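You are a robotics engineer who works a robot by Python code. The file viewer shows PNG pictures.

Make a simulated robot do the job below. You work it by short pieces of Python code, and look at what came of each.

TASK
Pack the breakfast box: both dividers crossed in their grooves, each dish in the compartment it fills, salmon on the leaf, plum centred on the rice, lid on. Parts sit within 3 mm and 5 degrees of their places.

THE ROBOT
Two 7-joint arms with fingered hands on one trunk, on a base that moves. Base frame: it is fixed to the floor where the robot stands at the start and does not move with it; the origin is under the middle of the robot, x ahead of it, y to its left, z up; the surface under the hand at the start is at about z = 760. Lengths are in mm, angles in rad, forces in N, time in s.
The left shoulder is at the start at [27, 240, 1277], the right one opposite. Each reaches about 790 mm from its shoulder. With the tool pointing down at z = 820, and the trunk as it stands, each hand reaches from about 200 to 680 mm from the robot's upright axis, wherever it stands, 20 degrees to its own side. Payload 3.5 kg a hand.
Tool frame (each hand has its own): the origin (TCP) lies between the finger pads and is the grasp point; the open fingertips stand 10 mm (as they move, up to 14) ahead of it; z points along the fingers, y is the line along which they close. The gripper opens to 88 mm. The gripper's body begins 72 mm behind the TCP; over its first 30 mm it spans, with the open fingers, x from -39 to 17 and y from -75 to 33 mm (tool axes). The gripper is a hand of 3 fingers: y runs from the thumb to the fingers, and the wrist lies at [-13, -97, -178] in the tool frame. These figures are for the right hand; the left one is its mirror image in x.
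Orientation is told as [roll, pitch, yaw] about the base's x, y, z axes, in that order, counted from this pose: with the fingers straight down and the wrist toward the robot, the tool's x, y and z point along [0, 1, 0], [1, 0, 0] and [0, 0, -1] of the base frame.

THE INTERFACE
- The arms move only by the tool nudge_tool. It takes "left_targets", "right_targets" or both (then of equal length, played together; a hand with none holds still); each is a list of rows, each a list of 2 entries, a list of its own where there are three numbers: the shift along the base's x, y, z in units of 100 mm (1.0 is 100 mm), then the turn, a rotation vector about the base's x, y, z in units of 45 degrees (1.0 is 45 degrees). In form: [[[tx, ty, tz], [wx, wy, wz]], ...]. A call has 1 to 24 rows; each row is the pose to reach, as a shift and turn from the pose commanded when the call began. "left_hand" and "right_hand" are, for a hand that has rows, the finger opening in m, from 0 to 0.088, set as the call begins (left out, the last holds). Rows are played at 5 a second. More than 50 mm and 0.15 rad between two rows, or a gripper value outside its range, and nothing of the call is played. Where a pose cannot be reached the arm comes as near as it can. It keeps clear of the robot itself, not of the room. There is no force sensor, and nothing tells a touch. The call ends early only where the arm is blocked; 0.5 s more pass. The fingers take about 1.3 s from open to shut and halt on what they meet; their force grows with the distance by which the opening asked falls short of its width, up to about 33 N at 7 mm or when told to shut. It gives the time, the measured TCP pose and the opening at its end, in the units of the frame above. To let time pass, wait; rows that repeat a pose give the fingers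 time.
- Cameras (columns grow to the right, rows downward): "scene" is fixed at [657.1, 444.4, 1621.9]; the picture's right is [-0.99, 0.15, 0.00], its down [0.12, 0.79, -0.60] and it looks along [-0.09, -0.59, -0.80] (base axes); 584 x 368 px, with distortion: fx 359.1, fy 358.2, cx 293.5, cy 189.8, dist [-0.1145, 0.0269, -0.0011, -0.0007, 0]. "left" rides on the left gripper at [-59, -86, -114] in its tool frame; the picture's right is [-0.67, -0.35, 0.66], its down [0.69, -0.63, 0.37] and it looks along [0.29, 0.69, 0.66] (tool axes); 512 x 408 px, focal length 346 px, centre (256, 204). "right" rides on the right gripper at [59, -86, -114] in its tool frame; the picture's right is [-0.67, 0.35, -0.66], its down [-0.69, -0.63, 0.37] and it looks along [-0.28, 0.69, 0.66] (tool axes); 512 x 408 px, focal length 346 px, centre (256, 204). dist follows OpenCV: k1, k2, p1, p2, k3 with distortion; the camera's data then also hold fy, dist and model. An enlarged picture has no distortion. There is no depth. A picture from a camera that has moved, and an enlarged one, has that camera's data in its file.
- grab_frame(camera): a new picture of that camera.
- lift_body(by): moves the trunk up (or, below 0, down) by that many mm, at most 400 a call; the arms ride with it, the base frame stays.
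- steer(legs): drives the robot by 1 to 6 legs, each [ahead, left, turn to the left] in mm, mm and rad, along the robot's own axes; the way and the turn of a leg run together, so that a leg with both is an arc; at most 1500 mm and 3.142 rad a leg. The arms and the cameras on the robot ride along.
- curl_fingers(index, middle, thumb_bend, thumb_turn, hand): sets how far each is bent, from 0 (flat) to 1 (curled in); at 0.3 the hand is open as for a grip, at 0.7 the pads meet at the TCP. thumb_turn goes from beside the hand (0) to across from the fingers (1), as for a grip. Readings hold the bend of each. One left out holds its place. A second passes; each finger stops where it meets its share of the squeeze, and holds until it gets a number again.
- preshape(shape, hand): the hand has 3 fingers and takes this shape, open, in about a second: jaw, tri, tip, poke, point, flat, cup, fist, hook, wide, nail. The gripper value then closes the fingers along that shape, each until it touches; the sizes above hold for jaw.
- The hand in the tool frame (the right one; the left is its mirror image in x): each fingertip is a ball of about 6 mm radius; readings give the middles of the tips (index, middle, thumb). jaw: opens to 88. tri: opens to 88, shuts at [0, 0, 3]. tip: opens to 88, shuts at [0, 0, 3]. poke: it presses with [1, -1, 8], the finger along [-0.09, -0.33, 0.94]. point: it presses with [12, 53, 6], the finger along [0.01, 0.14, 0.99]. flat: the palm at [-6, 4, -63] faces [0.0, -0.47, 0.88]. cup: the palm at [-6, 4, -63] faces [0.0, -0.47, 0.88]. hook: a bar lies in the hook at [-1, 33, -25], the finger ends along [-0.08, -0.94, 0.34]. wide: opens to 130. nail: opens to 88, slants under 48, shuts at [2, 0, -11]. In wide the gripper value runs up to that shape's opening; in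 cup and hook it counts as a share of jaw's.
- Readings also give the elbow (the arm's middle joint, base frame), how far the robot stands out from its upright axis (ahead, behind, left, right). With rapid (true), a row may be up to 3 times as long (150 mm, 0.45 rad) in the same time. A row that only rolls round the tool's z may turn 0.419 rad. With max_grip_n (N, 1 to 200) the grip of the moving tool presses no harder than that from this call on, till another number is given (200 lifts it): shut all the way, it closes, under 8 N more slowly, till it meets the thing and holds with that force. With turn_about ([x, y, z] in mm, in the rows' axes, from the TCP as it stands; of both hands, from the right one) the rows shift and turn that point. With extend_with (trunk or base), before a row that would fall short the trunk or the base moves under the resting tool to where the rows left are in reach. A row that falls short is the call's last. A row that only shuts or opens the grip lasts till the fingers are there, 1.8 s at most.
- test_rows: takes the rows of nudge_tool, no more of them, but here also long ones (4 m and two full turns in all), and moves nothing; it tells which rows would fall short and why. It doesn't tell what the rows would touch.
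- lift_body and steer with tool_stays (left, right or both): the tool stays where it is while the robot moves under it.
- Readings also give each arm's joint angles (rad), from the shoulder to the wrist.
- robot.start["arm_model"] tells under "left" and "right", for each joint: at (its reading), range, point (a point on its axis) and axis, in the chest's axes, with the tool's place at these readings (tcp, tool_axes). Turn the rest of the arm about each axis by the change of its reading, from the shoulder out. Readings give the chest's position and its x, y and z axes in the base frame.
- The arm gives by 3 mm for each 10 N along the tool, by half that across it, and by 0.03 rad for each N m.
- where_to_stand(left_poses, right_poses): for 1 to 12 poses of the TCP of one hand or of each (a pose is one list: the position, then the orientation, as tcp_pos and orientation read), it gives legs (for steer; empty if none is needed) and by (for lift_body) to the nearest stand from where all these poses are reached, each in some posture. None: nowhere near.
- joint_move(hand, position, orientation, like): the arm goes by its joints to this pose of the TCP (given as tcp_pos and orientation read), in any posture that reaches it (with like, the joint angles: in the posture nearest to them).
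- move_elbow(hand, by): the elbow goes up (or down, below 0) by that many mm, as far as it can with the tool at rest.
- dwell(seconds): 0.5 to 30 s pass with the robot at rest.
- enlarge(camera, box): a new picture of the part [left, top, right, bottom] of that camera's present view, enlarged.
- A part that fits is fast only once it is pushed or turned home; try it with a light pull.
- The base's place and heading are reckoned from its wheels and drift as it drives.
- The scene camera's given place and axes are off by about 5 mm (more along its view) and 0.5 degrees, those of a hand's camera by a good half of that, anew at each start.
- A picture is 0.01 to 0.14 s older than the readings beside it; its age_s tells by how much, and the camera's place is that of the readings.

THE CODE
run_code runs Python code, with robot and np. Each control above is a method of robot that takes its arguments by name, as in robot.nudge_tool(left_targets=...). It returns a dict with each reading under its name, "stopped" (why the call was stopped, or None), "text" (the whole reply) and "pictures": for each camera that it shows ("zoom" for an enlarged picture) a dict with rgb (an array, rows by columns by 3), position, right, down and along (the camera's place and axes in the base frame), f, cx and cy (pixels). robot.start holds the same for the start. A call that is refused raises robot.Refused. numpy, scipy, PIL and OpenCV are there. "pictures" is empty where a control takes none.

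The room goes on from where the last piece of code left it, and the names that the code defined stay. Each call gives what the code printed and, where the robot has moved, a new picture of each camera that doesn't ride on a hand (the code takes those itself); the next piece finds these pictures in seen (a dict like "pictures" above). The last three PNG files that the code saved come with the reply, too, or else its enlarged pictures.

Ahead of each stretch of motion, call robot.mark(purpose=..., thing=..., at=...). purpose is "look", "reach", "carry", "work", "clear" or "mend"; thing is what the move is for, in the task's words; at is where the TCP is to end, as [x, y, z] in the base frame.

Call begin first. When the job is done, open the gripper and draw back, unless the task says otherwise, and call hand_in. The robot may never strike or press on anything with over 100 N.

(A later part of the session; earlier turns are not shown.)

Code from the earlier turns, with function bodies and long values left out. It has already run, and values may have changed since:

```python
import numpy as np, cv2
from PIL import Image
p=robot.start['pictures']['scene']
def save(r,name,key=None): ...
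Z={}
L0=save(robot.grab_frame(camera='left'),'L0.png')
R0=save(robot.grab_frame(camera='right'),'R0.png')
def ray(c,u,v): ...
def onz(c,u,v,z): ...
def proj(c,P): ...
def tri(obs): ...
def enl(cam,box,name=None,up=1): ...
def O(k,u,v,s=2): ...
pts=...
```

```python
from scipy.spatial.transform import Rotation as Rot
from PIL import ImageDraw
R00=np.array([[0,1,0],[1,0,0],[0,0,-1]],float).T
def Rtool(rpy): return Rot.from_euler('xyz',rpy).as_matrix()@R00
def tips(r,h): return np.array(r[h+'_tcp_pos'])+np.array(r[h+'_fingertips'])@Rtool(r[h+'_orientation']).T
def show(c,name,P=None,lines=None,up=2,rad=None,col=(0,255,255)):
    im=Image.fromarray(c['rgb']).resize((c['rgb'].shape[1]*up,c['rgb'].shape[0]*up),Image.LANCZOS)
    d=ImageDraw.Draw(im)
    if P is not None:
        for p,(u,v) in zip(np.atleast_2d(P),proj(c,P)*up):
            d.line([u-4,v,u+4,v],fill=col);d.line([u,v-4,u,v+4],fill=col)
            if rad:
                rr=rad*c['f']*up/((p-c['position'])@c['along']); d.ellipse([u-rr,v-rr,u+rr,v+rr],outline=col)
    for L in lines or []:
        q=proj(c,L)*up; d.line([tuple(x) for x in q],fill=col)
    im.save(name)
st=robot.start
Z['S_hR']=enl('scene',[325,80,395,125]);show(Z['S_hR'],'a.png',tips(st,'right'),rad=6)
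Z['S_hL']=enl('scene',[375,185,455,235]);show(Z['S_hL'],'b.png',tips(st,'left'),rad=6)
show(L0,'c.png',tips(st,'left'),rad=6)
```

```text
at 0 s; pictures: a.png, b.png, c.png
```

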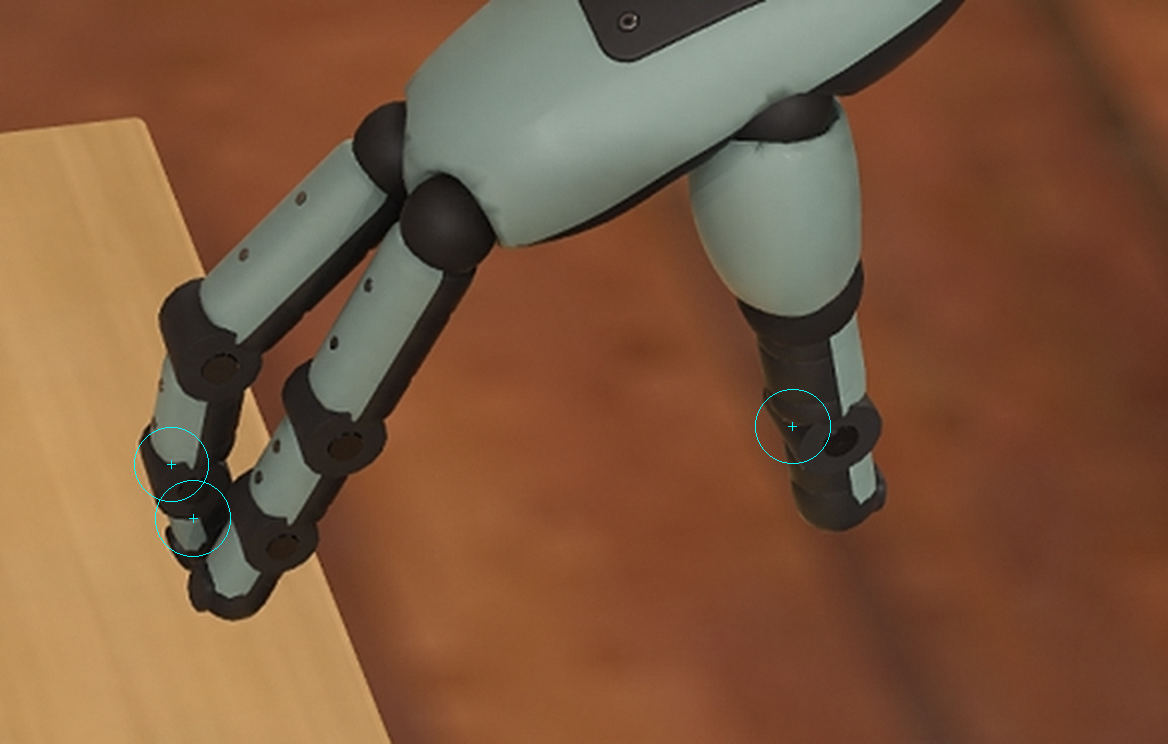

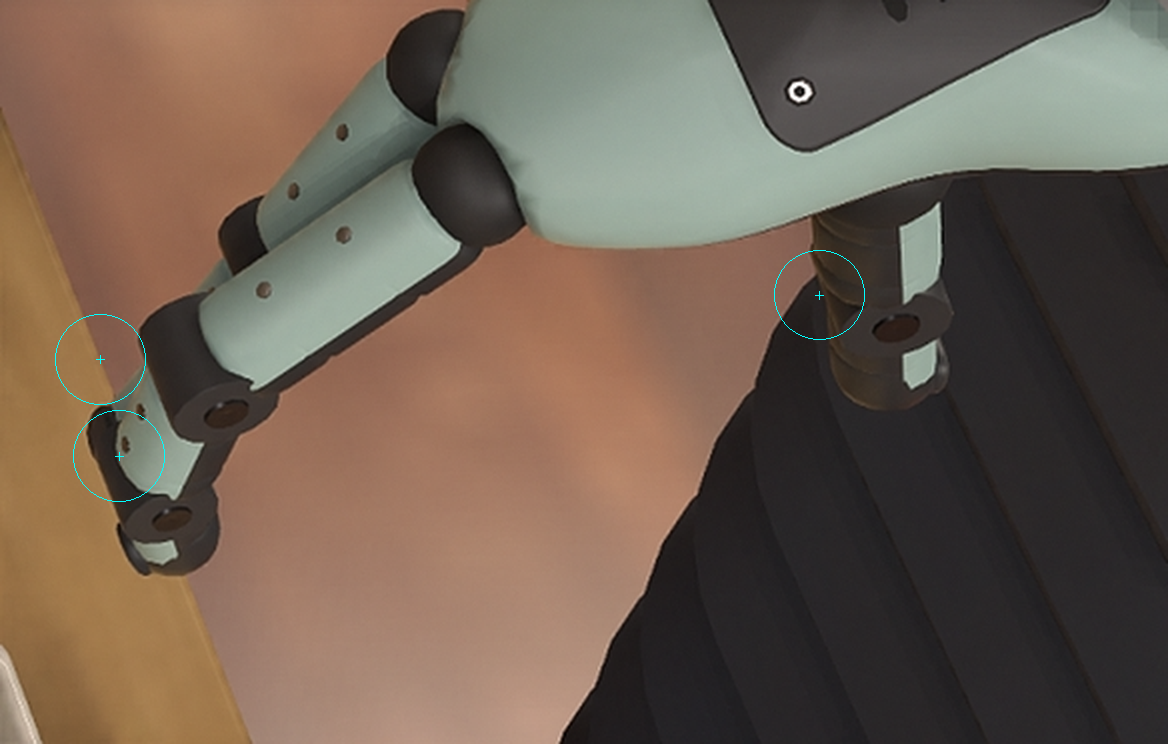

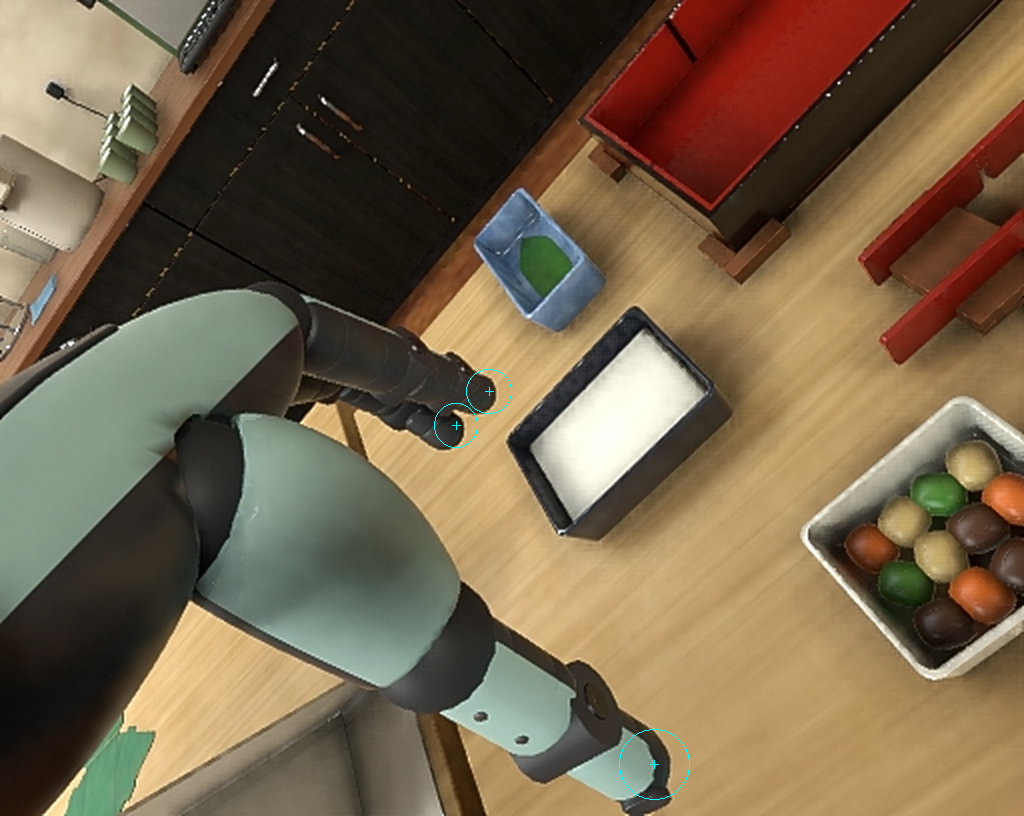

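```python
from scipy.optimize import least_squares
CAM={}
def camname(c):
    if 'name' in c: return c['name']
    return 'scene' if np.linalg.norm(np.array(c['position'])-p['position'])<1 else None
for k in Z:
    Z[k]['name']={'S':'scene','L':'left','R':'right'}.get(k[0],'scene')
L0['name']='left';R0['name']='right';p['name']='scene'
cal={'scene':np.zeros(6),'left':np.zeros(6),'right':np.zeros(6)}
def fix(c,x=None):
    x=cal[c['name']] if x is None else x
    A=np.array([c['right'],c['down'],c['along']],float).T
    U,_,Vt=np.linalg.svd(A);A=U@Vt
    d=dict(c);d['position']=np.array(c['position'])+A@x[:3]
    B=A@Rot.from_rotvec(x[3:]/1000).as_matrix()
    d['right'],d['down'],d['along']=B.T
    return d
def enl(cam,box,name=None,up=2):
    c=robot.enlarge(camera=cam,box=[float(b) for b in box])['pictures']
    c=c[list(c.keys())[0]];c['name']=cam
    if name:
        im=Image.fromarray(c['rgb']);im=im.resize((im.width*up,im.height*up),Image.LANCZOS);im.save(name)
    return c
def grab(cam,name=None,up=2):
    c=robot.grab_frame(camera=cam)['pictures'][cam];c['name']=cam
    if name:
        im=Image.fromarray(c['rgb']);im=im.resize((im.width*up,im.height*up),Image.LANCZOS);im.save(name)
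    return c
Z['L0']=L0;Z['R0']=R0
pts.update({
'lid_FL':[O('S_lid',319,668),O('R_lid',379,77)],
'lid_NL':[O('S_lid',922,579),O('R_lid',113,572)],
'gold_FL':[O('S_lid',357,626),O('R_lid',396,128)],
'gold_NL':[O('S_lid',868,551),O('R_lid',186,556)],
'rice_FR':[O('S_rice',343,124),O('L_rice',584,291)],
'rice_NR':[O('S_rice',708,67),O('L_rice',743,456)],
'rice_NL':[O('S_rice',818,590),O('L_rice',433,759)],
'rice_FL':[O('S_rice',416,663),O('L_rice',324,568)],
'leaf_F':[O('S_leaf',299,456),O('L_rice',347,143)],
'lf_FR':[O('S_leaf',202,247),O('L_rice',344,44)],
'lf_FL':[O('S_leaf',188,590),O('L_rice',253,155)],
'lf_NR':[O('S_leaf',918,131),O('L_rice',476,181)],
'lf_NL':[O('S_leaf',936,468),O('L_rice',362,306)],
'veg_FR':[O('S_veg',439,391),O('L_veg',872,73)],
'veg_FL':[O('S_veg',514,641),O('L_veg',481,405)],
'veg_NL':[O('S_veg',746,601),O('L_veg',803,752)],
'egg_FR':[O('S_rack',820,277),O('R_egg',330,250)],
'egg_NR':[O('S_rack',976,204),O('R_egg',100,697)],
'rk1':[O('S_rack',625,157),O('R_egg',905,465)],
})
del pts['rk1']
tl,tr=tips(st,'left'),tips(st,'right')
known=[(O('S_hR',833,492),tr[2],1.2),(O('S_hR',233,582),tr[0],1.2),(O('S_hL',884,366),tl[2],1.2),(O('S_hL',173,533),tl[1],1.2),
(O('L0',474,393),tl[0],1.0),(O('L0',443,428),tl[1],1.0),(O('L0',638,768),tl[2],1.5),
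(O('R_lid',551,70),tr[1],1.0),(O('R_box',903,750),tr[0],1.0),(O('R_lid',160,715),tr[2],1.5)]
def perp(c,u,v,P):
    o,d=ray(c,u,v);w=P-o;w=w-d*(w@d);return np.array([w@c['right'],w@c['down']])
def BA(pts,known,extra=None,verbose=True):
    keys=list(pts);names=['scene','left','right']
    P0=np.array([tri([(fix(c),u,v) for c,u,v in pts[k]])[0] for k in keys])
    def res(x):
        cs={n:x[6*i:6*i+6] for i,n in enumerate(names)};P=dict(zip(keys,x[18:].reshape(-1,3)));cache={}
        def F(c):
            if id(c) not in cache: cache[id(c)]=fix(c,cs[c['name']])
            return cache[id(c)]
        r=[cs['scene']/np.array([5,5,8,9,9,9]),cs['left']/np.array([2.5,2.5,3,5,5,5]),cs['right']/np.array([2.5,2.5,3,5,5,5])]
        for k in keys:
            for c,u,v in pts[k]: r.append(perp(F(c),u,v,P[k])/0.6)
        for (c,u,v),Q,s in known: r.append(perp(F(c),u,v,Q)/s)
        if extra: r.append(np.array(extra(P)))
        return np.concatenate(r)
    s=least_squares(res,np.r_[cal['scene'],cal['left'],cal['right'],P0.ravel()],loss='soft_l1',max_nfev=30)
    for i,n in enumerate(names): cal[n]=s.x[6*i:6*i+6].copy()
    P=dict(zip(keys,s.x[18:].reshape(-1,3)))
    if verbose:
        print({n:cal[n].round(1) for n in names},s.cost)
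        for k in keys: print(k,P[k].round(1),[round(float(np.linalg.norm(perp(fix(c),u,v,P[k]))),1) for c,u,v in pts[k]])
        for (c,u,v),Q,s_ in known: print(c['name'],perp(fix(c),u,v,Q).round(1))
    return P
def extra(P):
    r=[]
    for grp,s in [(['red_NL','red_FL','red_NR','red_FR','out_NL','out_FL','out_NR','out_FR','g_F','g_L','g_R','g_N'],.5),(['s_L','s_R','l_L','l_R','s_slot','l_slotL','l_slotR'],.8),(['gold_FL','gold_NL','lid_FL','lid_NL'],.7)]:
        z=np.array([P[k][2] for k in grp]);r+=list((z-z.mean())/s)
    r.append((P['br_NL'][2]-760)/3)
    return r
PP=BA(pts,known,extra)
```

```text
{'scene': array([-2.3, -4.8,  8. ,  7.8, -4.1,  1.8]), 'left': array([ 3.1, -0.2, -2.1,  1. ,  2.8,  1.1]), 'right': array([ 1.4,  3.6, -0.4, -0.7, -3.1,  2.3])} 29.532812353695107
red_NL [678.   -2.3 816.5] [0.3, 0.4, 0.1]
red_FL [881.7   2.3 816.3] [0.1, 0.2]
red_NR [ 684.5 -264.5  816.5] [0.4, 0.7]
red_FR [ 887.4 -260.1  816.4] [0.2, 0.2]
out_NL [673.3   2.9 816.3] [0.2, 0.1]
out_FL [886.4   7.8 816.4] [0.2, 0.2]
out_NR [ 678.8 -269.5  816.4] [0.2, 0.2]
out_FR [ 892.9 -265.9  816.3] [0.2, 0.2]
g_F [ 881.4 -101.   816.3] [0.2, 0.5, 0.4]
g_Fb [ 880.1 -101.6  767.9] [0.4, 0.8, 0.2]
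g_L [761.4  -1.5 816.2] [0.2, 0.4]
g_R [ 767.  -263.   816.4] [0.2, 0.1]
g_N [ 682.  -107.5  816.2] [1.1, 0.7]
s_L [574.4 -35.9 796.8] [0.4, 0.4, 0.4]
s_R [ 579.4 -234.5  797.1] [0.1, 0.1]
l_L [523.9  -7.  796.9] [0.1, 0.1]
l_R [ 530.1 -265.9  797.2] [0.1, 0.1]
s_Lb [573.9 -36.1 765.5] [0.5, 0.6]
l_Lb [522.7  -6.9 766.1] [0.5, 0.5]
br_NL [657.1  17.9 760.2] [0.2, 0.3, 0.1]
s_slot [ 576.3 -117.9  797.3] [0.9, 0.1, 2.1]
l_slotL [ 527.5 -159.3  797.1] [0.4, 0.6]
l_slotR [ 528.2 -169.7  797.2] [0.5, 0.7]
lid_FL [ 648.7 -316.1  768.6] [0.2, 0.3]
lid_NL [ 436.4 -323.8  768.7] [0.5, 0.6]
gold_FL [ 634.3 -332.8  769.1] [0.2, 0.3]
gold_NL [ 452.5 -340.9  768.6] [0.3, 0.2]
rice_FR [677.6  83.8 802.2] [0.6, 0.7]
rice_NR [574.5  82.3 803.8] [0.7, 0.9]
rice_NL [571.5 225.5 801. ] [0.6, 0.8]
rice_FL [674.3 228.  799.7] [0.6, 0.7]
leaf_F [894.2 124.6 771.2] [0.2, 0.2]
lf_FR [906.7  90.7 801.7] [0.4, 0.5]
lf_FL [906.  158.5 799.8] [0.5, 0.5]
lf_NR [762.6  87.8 803. ] [0.7, 0.9]
lf_NL [762.4 156.7 801.8] [0.8, 1.1]
veg_FR [465.3  -6.7 803.8] [0.0, 0.0]
veg_FL [462.6  96.4 803.2] [0.0, 0.0]
veg_NL [375.6  93.2 800.7] [0.2, 0.2]
egg_FR [ 457.4 -142.8  802.2] [0.2, 0.2]
egg_NR [ 396.  -165.8  801.4] [0.1, 0.1]
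scene [ 0.8 -0.7]
scene [ 0.2 -0. ]
scene [0.2 0.4]
scene [0.4 0.2]
left [0.5 0. ]
left [ 0.2 -0.4]
left [-0.7 -1. ]
right [-0.1 -0.3]
right [-0.   1.1]
right [ 2.1 -0.7]
at 0 s; pictures: none, as the robot has not moved
```

```python
def F(k): return fix(Z[k])
def Z2(k,u,v,z): return onz(F(k),u/2,v/2,z).round(1)
print('table edge near',Z2('S_veg',630,0,760),Z2('S_veg',915,740,760),Z2('S_lid',1000,0,760))
print('table far',Z2('S_leaf',132,0,760),Z2('S_plate',85,0,760))
print('base front?',Z2('S_veg',830,505,300),Z2('S_veg',855,570,300),Z2('S_veg',855,570,500))
print('plum',Z2('S_plate',707,248,776),'salmon',[Z2('S_plate',*q,783) for q in [(456,188),(548,188),(536,335),(482,472),(388,470)]])
print('lid',[Z2('S_lid',*q,768.7) for q in [(222,156),(757,86),(922,579),(319,668)]],'handle',[Z2('S_lid',*q,795) for q in [(516,256),(555,251),(590,378),(550,383)]],Z2('S_lid',550,416,768.7),Z2('S_lid',590,412,768.7))
print('egg',[Z2('S_rack',*q,802) for q in [(820,277),(976,204),(1125,383),(961,466)]])
print('veg',[Z2('S_veg',*q,802) for q in [(439,391),(657,356),(746,601),(514,641)]])
# finger geometry
def inplane(c,u,v,r,h,x):
    o,d=ray(fix(c),u/2,v/2);R=Rtool(r[h+'_orientation']);o=(o-np.array(r[h+'_tcp_pos']))@R;d=d@R
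    return (o+d*(x-o[0])/d[0]).round(1)
for n,q,x in [('tip',(233,582),5),('DIP',(283,546),11),('PIP',(345,447),12),('MCP',(445,222),8),('thumb tip',(833,492),0),('thIP',(845,438),7)]:
    print(n,inplane(Z['S_hR'],*q,st,'right',x))
for n,q,x in [('tip',(173,533),9),('DIP',(172,518),15),('PIP',(226,412),15),('MCP',(468,185),9),('thumb tip',(884,366),0),('thIP',(897,327),7)]:
    print(n,inplane(Z['S_hL'],*q,st,'left',x))
for name,kw in {
 'long pick 180 R':dict(right_poses=[[527,-136,795,0,0,3.14]]),
 'long pick 180 L':dict(left_poses=[[527,-136,795,0,0,3.14]]),
 'long both R':dict(right_poses=[[527,-136,795,0,0,3.14],[764,-132,800,0,0,0],[783,-103,800,0,0,1.57]]),
 'many':dict(right_poses=[[764,-132,800,0,0,0],[783,-103,800,0,0,1.57],[860,-480,780,0,0,0],[545,-455,790,0,0,0]],left_poses=[[835,123,790,0,0,-1.57],[420,45,790,0,0,0],[825,-180,800,0,0,0]]),
}.items():
    try: print(name,robot.where_to_stand(**kw)['text'])
    except Exception as e: print(name,e)
```

```text
table edge near [ 322.9 -213.8  760. ] [317.3 138.6 760. ] [ 335.5 -643.8  760. ]
table far [938.1  13.3 760. ] [ 953.9 -652.   760. ]
base front? [ 133.8 -168.2  300. ] [ 133.2 -125.3  300. ] [212.9 -40.2 500. ]
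plum [ 786.7 -509.   776. ] salmon [array([ 848.4, -533.6,  783. ]), array([ 825.2, -529.9,  783. ]), array([ 828.3, -476.2,  783. ]), array([ 841.3, -430.3,  783. ]), array([ 863.8, -434.6,  783. ])]
lid [array([ 660.2, -586.6,  768.7]), array([ 446.3, -595.2,  768.7]), array([ 436.6, -324.4,  768.7]), array([ 648.9, -316.2,  768.7])] handle [array([ 557.7, -482.1,  795. ]), array([ 543.1, -482.6,  795. ]), array([ 540.2, -414.5,  795. ]), array([ 554.6, -414.2,  795. ])] [ 553.7 -424.4  768.7] [ 539.  -424.1  768.7]
egg [array([ 457.2, -142.8,  802. ]), array([ 396.3, -165.4,  802. ]), array([366.1, -83.8, 802. ]), array([428.4, -60.3, 802. ])]
veg [array([464.9,  -7.7, 802. ]), array([378.4,  -9.7, 802. ]), array([375.9,  93.9, 802. ]), array([462.3,  95.9, 802. ])]
tip [ 5.  49.3  2.9]
DIP [11.  43.9 -8.8]
PIP [ 12.   36.6 -28.3]
MCP [  8.   24.8 -65.8]
thumb tip [  0.  -49.8   1.8]
thIP [  7.  -46.5 -15.3]
tip [ 9.  50.6  2.8]
DIP [ 15.   55.7 -11.5]
PIP [ 15.   53.9 -35.5]
MCP [  9.   29.8 -69.7]
thumb tip [ -0.  -49.2   0.2]
thIP [  7.  -41.  -20.9]
long pick 180 R legs: [[75.0, 75.0, 0.0]]
by: -200.0
long pick 180 L legs: [[150.0, -150.0, 0.0]]
by: -200.0
long both R legs: [[150.0, -75.0, 0.0], [0.0, 0.0, 0.262]]
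by: -300.0
many legs: None
by: None
at 0 s; pictures: scene
```

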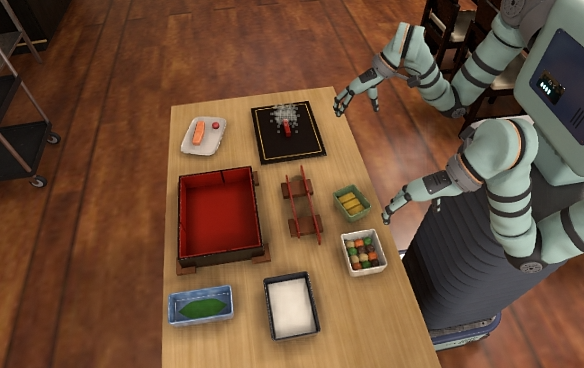

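```python
AM=st['arm_model']
def rodr(a,t):
    K=np.array([[0,-a[2],a[1]],[a[2],0,-a[0]],[-a[1],a[0],0]]);return np.eye(3)+np.sin(t)*K+(1-np.cos(t))*K@K
MD={h:dict(at=np.array(AM[h]['at']),pt=np.array(AM[h]['point']),ax=np.array(AM[h]['axis'])/np.linalg.norm(AM[h]['axis'],axis=1)[:,None],rg=np.array(AM[h]['range']),tcp=np.array(AM[h]['tcp']),R=Rot.from_matrix(np.array(AM[h]['tool_axes']).T).as_matrix()) for h in AM}
def fk(h,q,ch):
    m=MD[h];R=ch[1].copy();t=np.array(ch[0],float);PT=[];AX=[]
    for i in range(7):
        PT.append(R@m['pt'][i]+t);AX.append(R@m['ax'][i])
        Ri=rodr(m['ax'][i],q[i]-m['at'][i]);t=t+R@(m['pt'][i]-Ri@m['pt'][i]);R=R@Ri
    return R@m['tcp']+t,R@m['R'],np.array(PT),np.array(AX)
def chest(r): return (np.array(r['chest position']),Rot.from_matrix(np.array(r['chest axes']).T).as_matrix())
def ik(h,P,R,q0,ch,it=60,marg=0.03):
    q=np.array(q0,float);rg=MD[h]['rg'];lo,hi=rg[:,0]+marg,rg[:,1]-marg
    for _ in range(it):
        t,Rr,PT,AX=fk(h,q,ch)
        e=np.r_[(P-t)/300,Rot.from_matrix(R@Rr.T).as_rotvec()]
        if np.linalg.norm(e)<1e-3: break
        J=np.vstack([np.cross(AX,t-PT).T/300,AX.T])
        for _2 in range(3):
            dq=J.T@np.linalg.solve(J@J.T+0.003*np.eye(6),e)
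            bad=((q<=lo+1e-9)&(dq<0))|((q>=hi-1e-9)&(dq>0))
            if not bad.any(): break
            J[:,bad]=0
        dq*=min(1,0.4/np.abs(dq).max());q=np.clip(q+dq,lo,hi)
    return q,np.linalg.norm(e)
print(fk('right',st['right_joint angles'],chest(st))[0],fk('right',st['right_joint angles'],chest(st))[2].round())
for h,poses in [('right',[[764,-132,800,0,0,0]]),('right',[[783,-103,800,0,0,1.57]]),('right',[[843,-480,775,0,0,-.2]]),('right',[[843,-480,775,0,0,-.2],[825,-180,800,0,0,0],[545,-455,790,0,0,0]]),('left',[[835,123,790,0,0,-1.57]]),('left',[[835,123,790,0,0,-1.57],[722,-183,800,0,0,0]]),('left',[[573,154,790,0,0,0],[773,-183,800,0,0,0]]),('left',[[420,45,790,0,0,0],[825,-50,800,0,0,-1.57]])]:
    print(h,poses,robot.where_to_stand(**{h+'_poses':poses})['text'].replace('\n',' '))
rows=[[[0.3,0.3,0],[0,0,1]],[[0.6,0.6,-0.3],[0,0,2]],[[1.0,0.9,-0.8],[0,0,3]],[[1.34,1.0,-1.5],[0,0,3.99]],[[1.34,1.0,-2.2],[0,0,3.99]]]
print(robot.test_rows(right_targets=rows)['text'])
```

```text
[ 391.10163535 -235.92022944 1018.21587939] [[  19. -173. 1277.]
 [  22. -241. 1277.]
 [  37. -250. 1188.]
 [  99. -272.  986.]
 [ 177. -266. 1042.]
 [ 294. -249. 1196.]
 [ 327. -249. 1152.]]
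right [[764, -132, 800, 0, 0, 0]] legs: [[75.0, 0.0, 0.0]] by: -300.0
right [[783, -103, 800, 0, 0, 1.57]] legs: [[150.0, -75.0, 0.0], [0.0, 0.0, 0.262]] by: -300.0
right [[843, -480, 775, 0, 0, -0.2]] legs: [[150.0, -150.0, 0.0]] by: -300.0
right [[843, -480, 775, 0, 0, -0.2], [825, -180, 800, 0, 0, 0], [545, -455, 790, 0, 0, 0]] legs: [[150.0, -75.0, 0.0]] by: -300.0
left [[835, 123, 790, 0, 0, -1.57]] legs: [[75.0, 150.0, 0.0], [0.0, 0.0, -1.047]] by: -300.0
left [[835, 123, 790, 0, 0, -1.57], [722, -183, 800, 0, 0, 0]] legs: [[75.0, 0.0, 0.0], [0.0, 0.0, -0.524]] by: -300.0
left [[573, 154, 790, 0, 0, 0], [773, -183, 800, 0, 0, 0]] legs: [[150.0, -225.0, 0.0]] by: -300.0
left [[420, 45, 790, 0, 0, 0], [825, -50, 800, 0, 0, -1.57]] legs: [[150.0, -375.0, 0.0], [0.0, 0.0, -0.262]] by: -300.0
right hand would fall short: row 4, 5 (row 4: the arm is stretched; short by 53.0 mm and 0.524 rad; the last pose is in reach with the trunk moved by -200.0 mm; with extend_with the robot looks for a place from which the rows are in reach)
right fingertips at the last pose, as now bent (base frame): [[477.0, -141.0, 795.0], [476.0, -127.0, 794.0], [576.0, -137.0, 796.0]]
at 0 s; pictures: scene
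```

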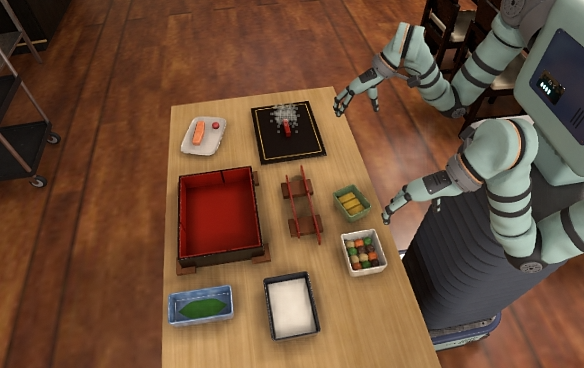

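```python
for x in [700,740,780,820,860,900,940,980]:
    print(x,robot.where_to_stand(right_poses=[[x,-241,800,0,0,0]],left_poses=[[x,240,800,0,0,0]])['text'].replace('\n',' '))
for x in [640,660,680,700,720,740,780,820]:
    print(x,robot.test_rows(right_targets=[[[(x-393)/100,0,-2.16],[0,0,0]]])['text'].split('\n')[0])
Z['S_body']=enl('scene',[380,120,584,368],'a.png',2)
```

```text
700 legs: [] by: -300.0
740 legs: [[75.0, 0.0, 0.0]] by: -300.0
780 legs: [[150.0, 0.0, 0.0]] by: -200.0
820 legs: [[150.0, 0.0, 0.0]] by: -300.0
860 legs: [[150.0, 0.0, 0.0]] by: -300.0
900 legs: [[1050.0, 0.0, 0.0]] by: -300.0
940 legs: [[1050.0, 0.0, 0.0]] by: -300.0
980 legs: [[1200.0, 0.0, 0.0]] by: 0.0
640 every row is in reach
660 right hand would fall short: row 1 (row 1: the arm is stretched; short by 19.0 mm and 0.0 rad; the last pose is in reach with the trunk moved by -100.0 mm; with extend_with the robot looks for a place from which the rows are in reach)
680 right hand would fall short: row 1 (row 1: the arm is stretched; short by 37.0 mm and 0.0 rad; the last pose is in reach with the trunk moved by -150.0 mm; with extend_with the robot looks for a place from which the rows are in reach)
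700 right hand would fall short: row 1 (row 1: the arm is stretched; short by 54.0 mm and 0.0 rad; the last pose is in reach with the trunk moved by -150.0 mm; with extend_with the robot looks for a place from which the rows are in reach)
720 right hand would fall short: row 1 (row 1: the arm is stretched; short by 72.0 mm and 0.0 rad; the last pose is in reach with the trunk moved by -200.0 mm; with extend_with the robot looks for a place from which the rows are in reach)
740 right hand would fall short: row 1 (row 1: the arm is stretched; short by 90.0 mm and 0.0 rad; the last pose is in reach with the trunk moved by -200.0 mm; with extend_with the robot looks for a place from which the rows are in reach)
780 right hand would fall short: row 1 (row 1: the arm is stretched; short by 126.0 mm and 0.0 rad; the last pose is in reach with the trunk moved by -300.0 mm; with extend_with the robot looks for a place from which the rows are in reach)
820 right hand would fall short: row 1 (row 1: the arm is stretched; short by 161.0 mm and 0.0 rad; the last pose is in reach with the trunk moved by -350.0 mm; with extend_with the robot looks for a place from which the rows are in reach)
at 0 s; pictures: scene, a.png
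```

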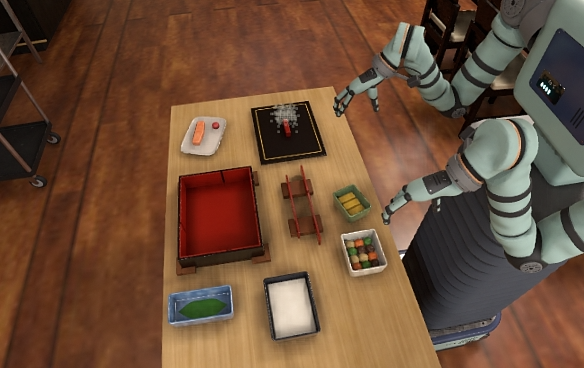

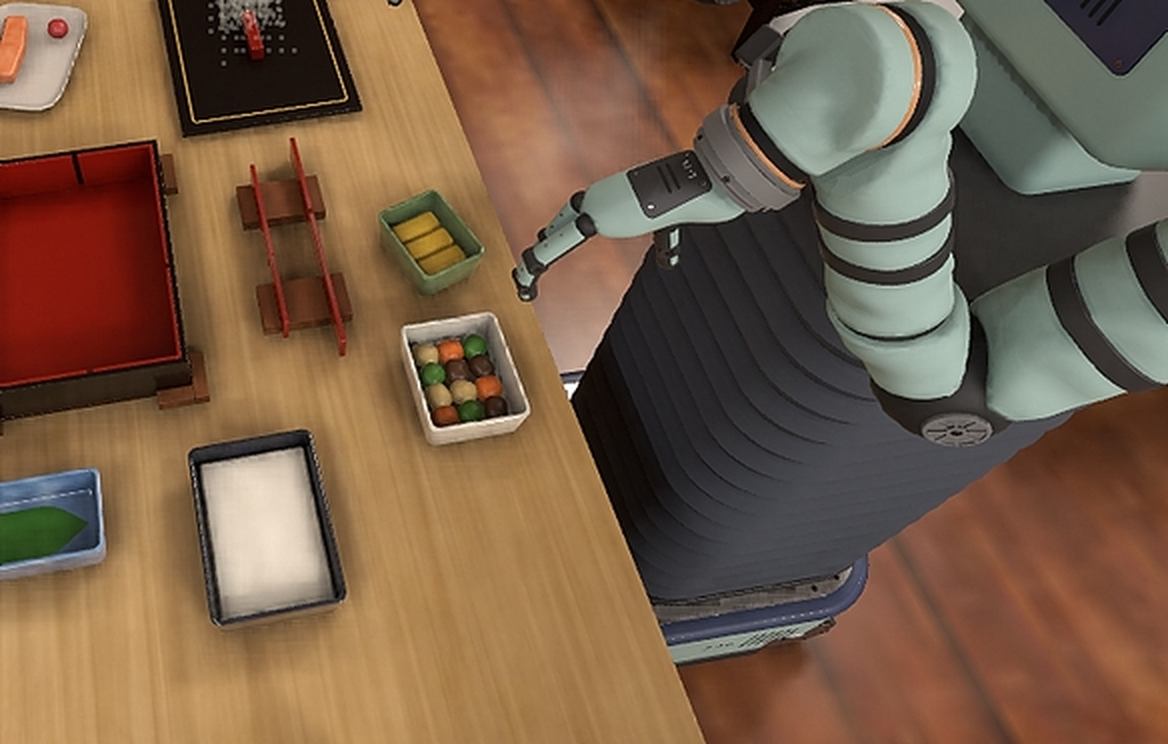

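```python
robot.mark(purpose='reach',thing='long divider',at=[527,-136,790])
r=robot.lift_body(by=-220,tool_stays='both')
print(r['text'])
```

```text
time: 0.7
left_tcp_pos: [390.9, 110.6, 1067.4]
left_orientation: [0.001, -0.001, 0.0]
left_opening: 87.6
left_shape: jaw
left_bend: [0.3, 0.3, 0.3, 0.97]
left_fingertips: [[-5.2, 48.5, 1.9], [9.1, 50.1, 3.2], [-0.1, -49.9, 1.3]]
left_joint angles: [0.407, -0.133, -0.269, 2.313, 1.014, -2.868, 1.496]
left_elbow: [151.3, 182.0, 1004.0]
left hand out of reach, approached as far as the arm can: row 1
right_tcp_pos: [394.5, -237.2, 1016.6]
right_orientation: [0.001, 0.0, -0.002]
right_opening: 87.5
right_shape: jaw
right_bend: [0.3, 0.3, 0.3, 0.97]
right_fingertips: [[4.9, 49.1, 3.0], [-8.1, 49.7, 2.9], [-0.2, -50.7, 1.1]]
right_joint angles: [0.211, 0.103, 0.052, 2.344, 0.983, -2.381, 0.976]
right_elbow: [103.8, -269.8, 983.0]
trunk travel left (down, up): [-346.0, 109.0]
robot x, y, heading: [-6.5, -0.6, 0.001]
stands out: [458.0, 230.0, 305.0, 319.0]
chest position: [-18.5, -1.8, 1271.8]
chest axes: [[0.9994, 0.0, -0.0341], [0.0, 1.0, 0.0007], [0.0341, -0.0007, 0.9994]]
at 1 s; pictures: scene
```

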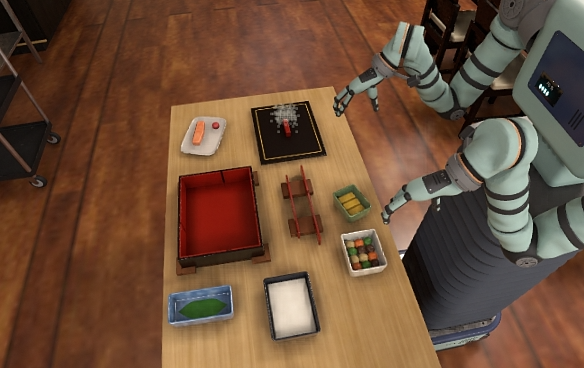

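```python
rng=np.random.default_rng(0)
def fam(h,P,rpy,ch,n=60,R=None):
    out=[];rg=MD[h]['rg']
    for i in range(n):
        q,e=ik(h,np.array(P,float),Rtool(rpy) if R is None else R,rng.uniform(rg[:,0]*.8,rg[:,1]*.8),ch,it=80)
        if e<2e-3: out.append((q,fk(h,q,ch)[2][3]))
    return sorted(out,key=lambda a:-a[1][2])
chF=(np.array([150-18+55,-61,1057.]),Rot.from_euler('y',0.15).as_matrix())
for nm,h,P,rpy in [('pick180','right',[527,-136,790],[0,0,np.pi]),('place','right',[764,-132,792],[0,0,0]),('short','right',[577,-136,790],[0,0,0]),('Lwait','left',[560,250,950],[0,0,-.5])]:
    print(nm)
    f=fam(h,P,rpy,chF,40)
    for q,e in f[::max(1,len(f)//12)]: print('  ',q.round(2),e.round())
```

```text
pick180
   [ 2.27  0.33 -2.51  1.71 -2.82 -1.19 -2.38] [ 512. -231. 1210.]
   [ 2.18  0.45 -2.36  1.71 -0.58  1.22  0.29] [ 525. -270. 1194.]
   [ 1.95  0.62 -2.04  1.72 -1.01  1.37  0.54] [ 538. -331. 1147.]
   [ 1.49  0.7  -1.44  1.73 -1.67  1.86  0.67] [ 533. -388. 1032.]
   [ 1.34  0.67 -1.24  1.72 -1.89  2.06  0.63] [ 524. -392.  992.]
   [ 1.28  0.64 -1.16  1.72 -1.99  2.16  0.6 ] [ 519. -391.  975.]
   [ 1.26  0.63 -1.13  1.72 -2.04  2.2   0.58] [ 517. -390.  968.]
   [ 1.15  0.57 -0.98  1.72 -2.29  2.43  0.46] [ 506. -383.  935.]
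   [ 1.11  0.54 -0.93  1.72  2.76 -2.54 -0.72] [ 501. -379.  923.]
   [ 1.09  0.53 -0.9   1.71 -2.46  2.59  0.35] [ 499. -377.  918.]
   [ 1.07  0.51 -0.87  1.71  2.83 -2.67 -0.6 ] [ 496. -374.  911.]
place
   [ 2.21  0.37 -2.54  1.55  1.32 -0.47  2.13] [ 522. -249. 1195.]
   [ 2.2   0.38 -2.53  1.55  1.32 -0.47  2.13] [ 522. -250. 1194.]
   [ 2.17  0.42 -2.47  1.55 -2.08  0.53 -1.32] [ 526. -263. 1190.]
   [ 1.74  0.7  -1.78  1.57  1.28 -1.12  1.87] [ 540. -369. 1097.]
   [ 1.65  0.71 -1.64  1.57  1.26 -1.22  1.83] [ 538. -379. 1073.]
   [ 1.47  0.71 -1.4   1.57  1.21 -1.39  1.76] [ 532. -391. 1029.]
   [ 1.39  0.69 -1.28  1.57  1.19 -1.46  1.73] [ 527. -393. 1008.]
   [ 1.36  0.68 -1.23  1.56 -2.83  1.49 -2.3 ] [ 525. -393.  999.]
   [ 1.05  0.46 -0.73  1.55  0.98 -1.79  1.49] [ 494. -364.  903.]
   [ 0.85 -0.37  0.23  1.54  2.14  1.77  2.62] [ 410. -167.  844.]
   [ 0.85 -0.36  0.22  1.54  2.14  1.78  2.63] [ 410. -168.  843.]
   [ 0.84 -0.35  0.21  1.54  0.11 -1.78  0.6 ] [ 411. -170.  842.]
   [ 0.84 -0.31  0.16  1.54  0.16 -1.81  0.65] [ 414. -180.  839.]
   [ 0.83 -0.24  0.07  1.54  0.26 -1.85  0.74] [ 420. -199.  834.]
   [ 0.82 -0.23  0.06  1.54  0.27 -1.85  0.76] [ 421. -202.  834.]
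   [ 0.83 -0.1  -0.08  1.54  0.42 -1.9   0.91] [ 432. -235.  831.]
short
   [ 2.45  0.28 -2.51  2.27 -2.74  0.87 -0.45] [ 480. -204. 1250.]
   [ 2.19  0.57 -2.27  2.28  1.07 -1.19  2.84] [ 519. -301. 1209.]
   [ 1.91  0.75 -1.98  2.29 -2.83  1.49 -1.35] [ 532. -370. 1143.]
   [ 1.9   0.75 -1.98  2.29 -2.83  1.49 -1.35] [ 532. -371. 1143.]
   [ 1.53  0.83 -1.6   2.3   1.24 -1.82  2.51] [ 522. -420. 1052.]
   [ 1.41  0.83 -1.48  2.3   1.26 -1.91  2.46] [ 515. -428. 1024.]
   [ 0.74  0.5  -0.8   2.28  2.42  2.47 -2.96] [ 425. -400.  839.]
   [ 0.73  0.5  -0.8   2.28  2.41  2.47 -2.97] [ 424. -398.  837.]
   [ 0.73  0.5  -0.8   2.28  2.41  2.47 -2.97] [ 424. -398.  837.]
   [ 0.55  0.28 -0.63  2.27  1.02 -2.55  1.84] [ 376. -350.  791.]
   [ 0.49  0.18 -0.57  2.27  2.04  2.53  2.82] [ 357. -326.  778.]
   [ 0.22 -0.37 -0.34  2.25  0.22 -2.16  0.81] [ 267. -180.  778.]
   [ 0.23 -0.36 -0.34  2.25  0.23 -2.17  0.83] [ 269. -183.  777.]
   [ 0.23 -0.35 -0.34  2.25  0.24 -2.18  0.84] [ 270. -185.  776.]
   [ 0.25 -0.31 -0.35  2.25  0.29 -2.21  0.9 ] [ 274. -194.  773.]
   [ 0.45  0.11 -0.53  2.27  0.83 -2.51  1.59] [ 344. -308.  772.]
   [ 0.26 -0.29 -0.36  2.25  0.31 -2.23  0.93] [ 277. -199.  771.]
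   [ 0.26 -0.29 -0.36  2.25  0.31 -2.23  0.93] [ 278. -201.  771.]
   [ 0.27 -0.27 -0.37  2.25  0.34 -2.25  0.96] [ 280. -205.  770.]
   [ 0.39  0.   -0.48  2.26  0.69 -2.45  1.4 ] [ 323. -278.  765.]
   [ 0.32 -0.16 -0.41  2.26  0.48 -2.34  1.14] [ 297. -236.  764.]
   [ 0.35 -0.09 -0.44  2.26  0.57 -2.39  1.26] [ 308. -254.  764.]
Lwait
   [ 0.22  2.54 -0.33  2.3  -0.45  0.31  2.48] [ 253.  359. 1295.]
   [ 0.37  2.33 -0.35  2.31 -1.09  0.48  2.97] [ 242.  404. 1255.]
   [ 0.47  2.24 -0.39  2.32  2.17 -0.57  0.21] [ 240.  421. 1234.]
   [ 0.47  2.24 -0.39  2.32  2.17 -0.58  0.22] [ 240.  422. 1234.]
   [ 0.77  2.11 -0.61  2.34  2.06 -0.74  0.37] [ 239.  445. 1199.]
   [ 1.61  2.03 -1.4   2.37  1.96 -0.91  0.47] [ 241.  461. 1164.]
   [ 1.67  2.03 -1.47  2.37  1.95 -0.92  0.48] [ 241.  462. 1162.]
   [ 1.75  2.03 -1.55  2.37  1.94 -0.93  0.48] [ 241.  462. 1160.]
   [-0.37  1.78  0.68  2.27  1.98 -1.09  0.56] [ 246.  473. 1124.]
   [ 2.76  2.11 -2.51  2.34  1.88 -1.12  0.55] [ 244.  470. 1118.]
   [ 2.01 -0.21  1.81  2.37 -0.08 -2.68 -1.  ] [ 508.   22. 1109.]
   [ 1.99 -0.21  1.78  2.37 -0.02 -2.74 -0.94] [ 509.   23. 1103.]
   [ 1.96 -0.22  1.76  2.37  0.07 -2.83 -0.85] [ 510.   24. 1096.]
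   [ 1.96 -0.22  1.75  2.37  0.68  2.83 -0.24] [ 510.   24. 1095.]
   [ 0.19  1.45  0.33  2.3  -2.05  1.55  2.97] [ 273.  478. 1026.]
   [ 0.19  1.45  0.33  2.3  -2.05  1.55  2.97] [ 273.  478. 1026.]
   [ 0.19  1.45  0.33  2.3  -2.05  1.55  2.97] [ 274.  478. 1025.]
   [ 0.39  1.1   0.35  2.31 -2.45  2.08  2.68] [318. 445. 935.]
   [ 0.45  0.97  0.38  2.32  2.19 -2.31  1.07] [337. 424. 908.]
   [ 0.49  0.88  0.4   2.32  2.27 -2.49  1.17] [351. 407. 892.]
at 1 s; pictures: none, as the robot has not moved
```

```python
def marg(h,q): rg=MD[h]['rg'];return np.minimum(q-rg[:,0],rg[:,1]-q).min()
def ikz(h,P,R,q0,ch,ez,it=40,lim=False):
    # IK with elbow height task, optionally ignoring limits
    q=np.array(q0,float)
    for _ in range(it):
        t,Rr,PT,AX=fk(h,q,ch)
        Je=np.zeros(7);Je[:3]=np.cross(AX[:3],PT[3]-PT[:3])[:,2]/300
        e=np.r_[(P-t)/300,Rot.from_matrix(R@Rr.T).as_rotvec(),(ez-PT[3][2])/300]
        if np.linalg.norm(e)<5e-4: break
        J=np.vstack([np.cross(AX,t-PT).T/300,AX.T,Je])
        dq=J.T@np.linalg.solve(J@J.T+0.001*np.eye(7),e);dq*=min(1,0.3/np.abs(dq).max());q=q+dq
    return q,np.linalg.norm(e)
for ez in [1000,1080,1150]:
  for br,q0 in [('neg',[1.65,.71,-1.64,1.57,1.26,-1.22,1.83]),('pos',[1.65,.71,-1.64,1.57,-2.7,1.3,-2.1])]:
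    q=np.array(q0);print(ez,br)
    for s in np.linspace(0,1,13):
        P=np.array([764,-132,850])*(1-s)+np.array([527,-136,850])*s
        q,e=ikz('right',P,Rtool([0,0,np.pi*s]),q,chF,ez)
        if round(s*12)%2==0: print('   ',round(s*180),q.round(2),round(e,3),round(marg('right',q),2))
```

```text
1000 neg
    0 [ 1.35  0.67 -1.03  1.61  1.28 -1.71  1.68] 0.0 0.9
    30 [ 1.27  0.82 -1.    1.77  1.37 -1.38  1.08] 0.0 0.74
    60 [ 1.23  0.9  -0.96  1.8   1.69 -1.23  0.39] 0.0 0.71
    90 [ 1.22  0.9  -0.95  1.76  2.09 -1.34 -0.21] 0.0 0.76
    120 [ 1.26  0.84 -0.97  1.71  2.41 -1.62 -0.58] 0.0 0.45
    150 [ 1.31  0.76 -1.02  1.7   2.64 -1.96 -0.78] 0.0 0.22
    180 [ 1.35  0.67 -1.07  1.77  2.84 -2.29 -0.87] 0.0 0.02
1000 pos
    0 [ 1.35  0.67 -1.03  1.61 -2.9   1.71 -2.5 ] 0.0 -0.04
    30 [ 1.27  0.82 -1.    1.77 -2.56  1.38 -2.85] 0.0 0.15
    60 [ 1.23  0.9  -0.96  1.8  -2.13  1.23 -3.43] 0.0 -0.43
    90 [ 1.22  0.9  -0.95  1.76 -1.8   1.34 -4.1 ] 0.0 -1.1
    120 [ 1.26  0.84 -0.97  1.71 -1.7   1.62 -4.69] 0.0 -1.69
    150 [ 1.31  0.76 -1.02  1.7  -1.78  1.96 -5.2 ] 0.0 -2.2
    180 [ 1.35  0.67 -1.07  1.77 -1.96  2.29 -5.67] 0.0 -2.67
1080 neg
    0 [ 1.63  0.77 -1.45  1.62  1.37 -1.4   1.77] 0.0 0.9
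    30 [ 1.57  0.93 -1.42  1.78  1.39 -1.06  1.15] 0.0 0.73
    60 [ 1.54  1.01 -1.4   1.81  1.75 -0.86  0.33] 0.0 0.71
    90 [ 1.54  1.01 -1.4   1.76  2.25 -0.98 -0.42] 0.0 0.61
    120 [ 1.57  0.95 -1.42  1.71  2.57 -1.28 -0.86] 0.0 0.29
    150 [ 1.6   0.86 -1.43  1.71  2.74 -1.61 -1.1 ] 0.0 0.13
    180 [ 1.63  0.76 -1.44  1.78  2.82 -1.89 -1.25] 0.0 0.05
1080 pos
    0 [ 1.63  0.77 -1.45  1.62 -2.57  1.4  -2.17] 0.0 0.29
    30 [ 1.57  0.93 -1.42  1.78 -2.32  1.06 -2.57] 0.0 0.44
    60 [ 1.54  1.01 -1.4   1.81 -1.84  0.86 -3.27] 0.0 -0.26
    90 [ 1.54  1.01 -1.4   1.76 -1.41  0.98 -4.09] 0.0 -1.08
    120 [ 1.57  0.95 -1.42  1.71 -1.29  1.28 -4.72] 0.0 -1.72
    150 [ 1.6   0.86 -1.43  1.71 -1.36  1.6  -5.2 ] 0.0 -2.2
    180 [ 1.63  0.76 -1.44  1.78 -1.53  1.89 -5.6 ] 0.0 -2.6
1150 neg
    0 [ 1.92  0.74 -1.86  1.61  1.44 -1.09  1.83] 0.0 0.71
    30 [ 1.88  0.91 -1.84  1.78  1.38 -0.75  1.22] 0.0 0.73
    60 [ 1.87  1.   -1.84  1.81  1.87 -0.54  0.21] 0.0 0.71
    90 [ 1.87  1.   -1.86  1.76  2.56 -0.71 -0.75] 0.0 0.3
    120 [ 1.88  0.93 -1.86  1.71  2.85 -1.05 -1.19] 0.0 0.02
    150 [ 1.9   0.84 -1.84  1.71  2.93 -1.36 -1.42] 0.0 -0.07
    180 [ 1.91  0.75 -1.8   1.77  2.92 -1.61 -1.57] 0.0 -0.05
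1150 pos
    0 [ 1.92  0.74 -1.86  1.61 -2.3   1.09 -1.91] 0.0 0.57
    30 [ 1.88  0.91 -1.84  1.78 -2.15  0.75 -2.31] 0.0 0.69
    60 [ 1.87  1.   -1.84  1.81 -1.54  0.54 -3.21] 0.0 -0.2
    90 [ 1.87  1.   -1.86  1.76 -0.95  0.71 -4.25] 0.0 -1.25
    120 [ 1.88  0.93 -1.86  1.71 -0.86  1.05 -4.89] 0.0 -1.89
    150 [ 1.9   0.84 -1.84  1.71 -0.98  1.36 -5.33] 0.0 -2.33
    180 [ 1.91  0.75 -1.8   1.77 -1.18  1.61 -5.67] 0.0 -2.67
at 1 s; pictures: none, as the robot has not moved
```

```python
q0=np.array([1.63,0.76,-1.44,1.78,2.82,-1.89,-1.25])
for by in [-60,-120]:
  ch=(np.array([187.,by,1057.]),chF[1])
  for tx,ty in [(0,0),(15,0),(-15,0),(0,10),(0,-10)]:
    out=[]
    for z in [790,860]:
      for ez in [980,1030,1080,1130]:
        R=Rot.from_rotvec(np.radians([tx,ty,0])).as_matrix()@Rtool([0,0,np.radians(181.4)])
        q,e=ikz('right',np.array([527,-136,z]),R,q0,ch,ez);out.append((round(q[4],2),round(q[5],2)))
    print(by,tx,ty,[tuple(map(float,o)) for o in out])
```

```text
-60 0 0 [(2.66, -2.15), (2.66, -1.89), (2.72, -1.66), (2.84, -1.45), (2.95, -2.5), (2.86, -2.18), (2.85, -1.95), (2.89, -1.74)]
-60 15 0 [(2.59, -1.91), (2.62, -1.67), (2.7, -1.46), (2.86, -1.28), (2.79, -2.18), (2.77, -1.93), (2.8, -1.72), (2.87, -1.54)]
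-60 -15 0 [(2.81, -2.42), (2.77, -2.11), (2.81, -1.86), (2.92, -1.63), (3.4, -3.02), (3.03, -2.46), (2.96, -2.18), (2.98, -1.95)]
-60 0 10 [(2.87, -2.24), (2.88, -1.99), (2.97, -1.77), (3.15, -1.6), (3.15, -2.58), (3.05, -2.26), (3.06, -2.04), (3.13, -1.85)]
-60 0 -10 [(2.47, -2.08), (2.45, -1.82), (2.48, -1.58), (2.56, -1.35), (2.78, -2.44), (2.67, -2.13), (2.65, -1.88), (2.67, -1.66)]
-120 0 0 [(2.64, -2.11), (2.68, -1.85), (2.77, -1.63), (2.95, -1.43), (2.88, -2.45), (2.82, -2.14), (2.85, -1.9), (2.93, -1.71)]
-120 15 0 [(2.55, -1.84), (2.62, -1.61), (2.74, -1.4), (2.94, -1.23), (2.71, -2.11), (2.72, -1.86), (2.78, -1.66), (2.89, -1.48)]
-120 -15 0 [(2.8, -2.4), (2.8, -2.09), (2.89, -1.85), (3.08, -1.64), (3.32, -2.98), (3.01, -2.44), (2.98, -2.16), (3.05, -1.93)]
-120 0 10 [(2.85, -2.2), (2.91, -1.95), (3.05, -1.75), (3.3, -1.59), (3.07, -2.52), (3.03, -2.21), (3.08, -1.99), (3.2, -1.82)]
-120 0 -10 [(2.45, -2.05), (2.46, -1.78), (2.52, -1.54), (2.64, -1.32), (2.71, -2.41), (2.64, -2.09), (2.64, -1.84), (2.7, -1.62)]
at 1 s; pictures: none, as the robot has not moved
```

```python
robot.mark(purpose='reach',thing='long divider',at=[527,-136,790])
r=robot.steer(legs=[[150,-60,0]])
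print(r['text'])
ch=chest(r)
def jpath(h,q0,q1,ch,n=8):
    for s in np.linspace(0,1,n+1):
        t,R,PT,_=fk(h,np.array(q0)*(1-s)+np.array(q1)*s,ch);print('  tcp',t.round(),'wrist',PT[5].round(),'elbow',PT[3].round(),'z',R[:,2].round(2))
qR,e=ikz('right',np.array([527,-160,1095]),Rtool([0,0,np.radians(150)]),[1.6,0.86,-1.43,1.71,2.74,-1.61,-1.1],ch,1290);print(qR.round(2),e)
jpath('right',r['right_joint angles'],qR,ch)
qL,e=ikz('left',np.array([620,200,1170]),Rtool([0,0,np.radians(-40)]),[1.5,1.0,-1.4,2.1,1.5,-1.2,1.5],ch,1270);print(qL.round(2),e)
jpath('left',r['left_joint angles'],qL,ch)
```

```text
time: 2.8
left_tcp_pos: [540.6, 51.1, 1067.1]
left_orientation: [0.003, -0.001, 0.0]
left_opening: 87.6
left_shape: jaw
left_bend: [0.3, 0.3, 0.3, 0.97]
left_fingertips: [[-5.2, 48.5, 1.9], [9.1, 50.1, 3.2], [-0.1, -49.9, 1.3]]
left_joint angles: [0.403, -0.133, -0.269, 2.316, 1.014, -2.868, 1.496]
left_elbow: [303.8, 123.2, 1001.0]
right_tcp_pos: [544.9, -296.6, 1016.6]
right_orientation: [0.001, 0.0, -0.002]
right_opening: 87.5
right_shape: jaw
right_bend: [0.3, 0.3, 0.3, 0.97]
right_fingertips: [[4.9, 49.1, 3.0], [-8.1, 49.7, 2.9], [-0.2, -50.7, 1.1]]
right_joint angles: [0.209, 0.103, 0.051, 2.344, 0.981, -2.381, 0.976]
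right_elbow: [257.7, -328.1, 981.8]
trunk travel left (down, up): [-347.0, 108.0]
robot x, y, heading: [149.5, -59.5, -0.001]
stands out: [458.0, 265.0, 305.0, 319.0]
chest position: [133.7, -61.6, 1272.5]
chest axes: [[0.9994, 0.0006, -0.0348], [-0.0005, 1.0, 0.0009], [0.0348, -0.0009, 0.9994]]
[ 1.43  0.87 -1.28  1.67  2.79 -1.81 -1.01] 8.997936434083765e-05
  tcp [ 544. -297. 1018.] wrist [ 447. -310. 1196.] elbow [ 256. -330.  982.] z [-0.  0. -1.]
  tcp [ 565. -219. 1042.] wrist [ 475. -268. 1217.] elbow [ 303. -348. 1001.] z [ 0.08 -0.07 -0.99]
  tcp [ 563. -159. 1054.] wrist [ 495. -227. 1232.] elbow [ 346. -364. 1028.] z [ 0.18 -0.12 -0.98]
  tcp [ 548. -121. 1055.] wrist [ 510. -193. 1241.] elbow [ 384. -379. 1062.] z [ 0.25 -0.14 -0.96]
  tcp [ 531. -107. 1051.] wrist [ 524. -167. 1245.] elbow [ 415. -392. 1102.] z [ 0.27 -0.14 -0.95]
  tcp [ 518. -111. 1048.] wrist [ 542. -154. 1245.] elbow [ 439. -404. 1147.] z [ 0.24 -0.13 -0.96]
  tcp [ 513. -126. 1053.] wrist [ 564. -155. 1247.] elbow [ 455. -415. 1194.] z [ 0.17 -0.12 -0.98]
  tcp [ 515. -144. 1069.] wrist [ 590. -169. 1256.] elbow [ 462. -426. 1242.] z [ 0.08 -0.08 -0.99]
  tcp [ 527. -160. 1095.] wrist [ 617. -197. 1273.] elbow [ 460. -437. 1290.] z [ 0.  0. -1.]
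[ 0.92  1.33 -0.56  1.92  1.97 -1.42  0.47] 0.00022347363250394632
  tcp [ 539.   50. 1069.] wrist [ 443.   63. 1247.] elbow [ 302.  122. 1003.] z [-0.  0. -1.]
  tcp [ 555.   44. 1065.] wrist [ 459.   68. 1242.] elbow [ 327.  173. 1009.] z [ 0.02  0.05 -1.  ]
  tcp [ 567.   48. 1061.] wrist [ 478.   80. 1240.] elbow [ 349.  223. 1027.] z [ 0.03  0.09 -1.  ]
  tcp [ 576.   60. 1058.] wrist [ 497.   98. 1241.] elbow [ 366.  271. 1053.] z [ 0.01  0.13 -0.99]
  tcp [ 584.   81. 1061.] wrist [ 516.  122. 1248.] elbow [ 377.  316. 1088.] z [-0.01  0.15 -0.99]
  tcp [ 592.  107. 1073.] wrist [ 534.  153. 1262.] elbow [ 380.  356. 1130.] z [-0.03  0.15 -0.99]
  tcp [ 600.  136. 1094.] wrist [ 548.  189. 1283.] elbow [ 374.  391. 1176.] z [-0.05  0.13 -0.99]
  tcp [ 610.  168. 1126.] wrist [ 555.  229. 1312.] elbow [ 359.  420. 1223.] z [-0.04  0.07 -1.  ]
  tcp [ 620.  200. 1170.] wrist [ 554.  272. 1348.] elbow [ 335.  441. 1270.] z [ 0.  0. -1.]
at 3 s; pictures: scene
```

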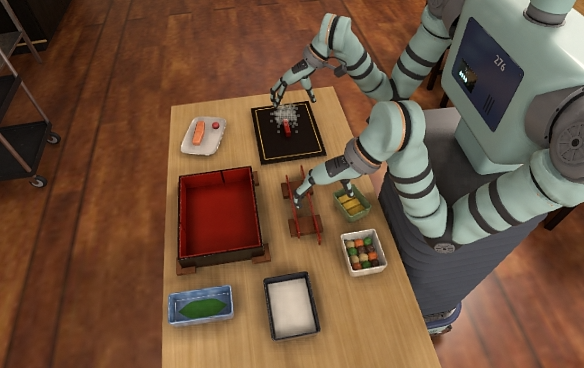

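```python
r1=r
Z['L1']=grab('left','a.png');Z['R1']=grab('right','b.png')
Z['S_h1']=enl('scene',[262,70,332,115]);show(fix(Z['S_h1']),'c.png',tips(r,'right'),rad=6)
```

```text
at 3 s; pictures: a.png, b.png, c.png
```

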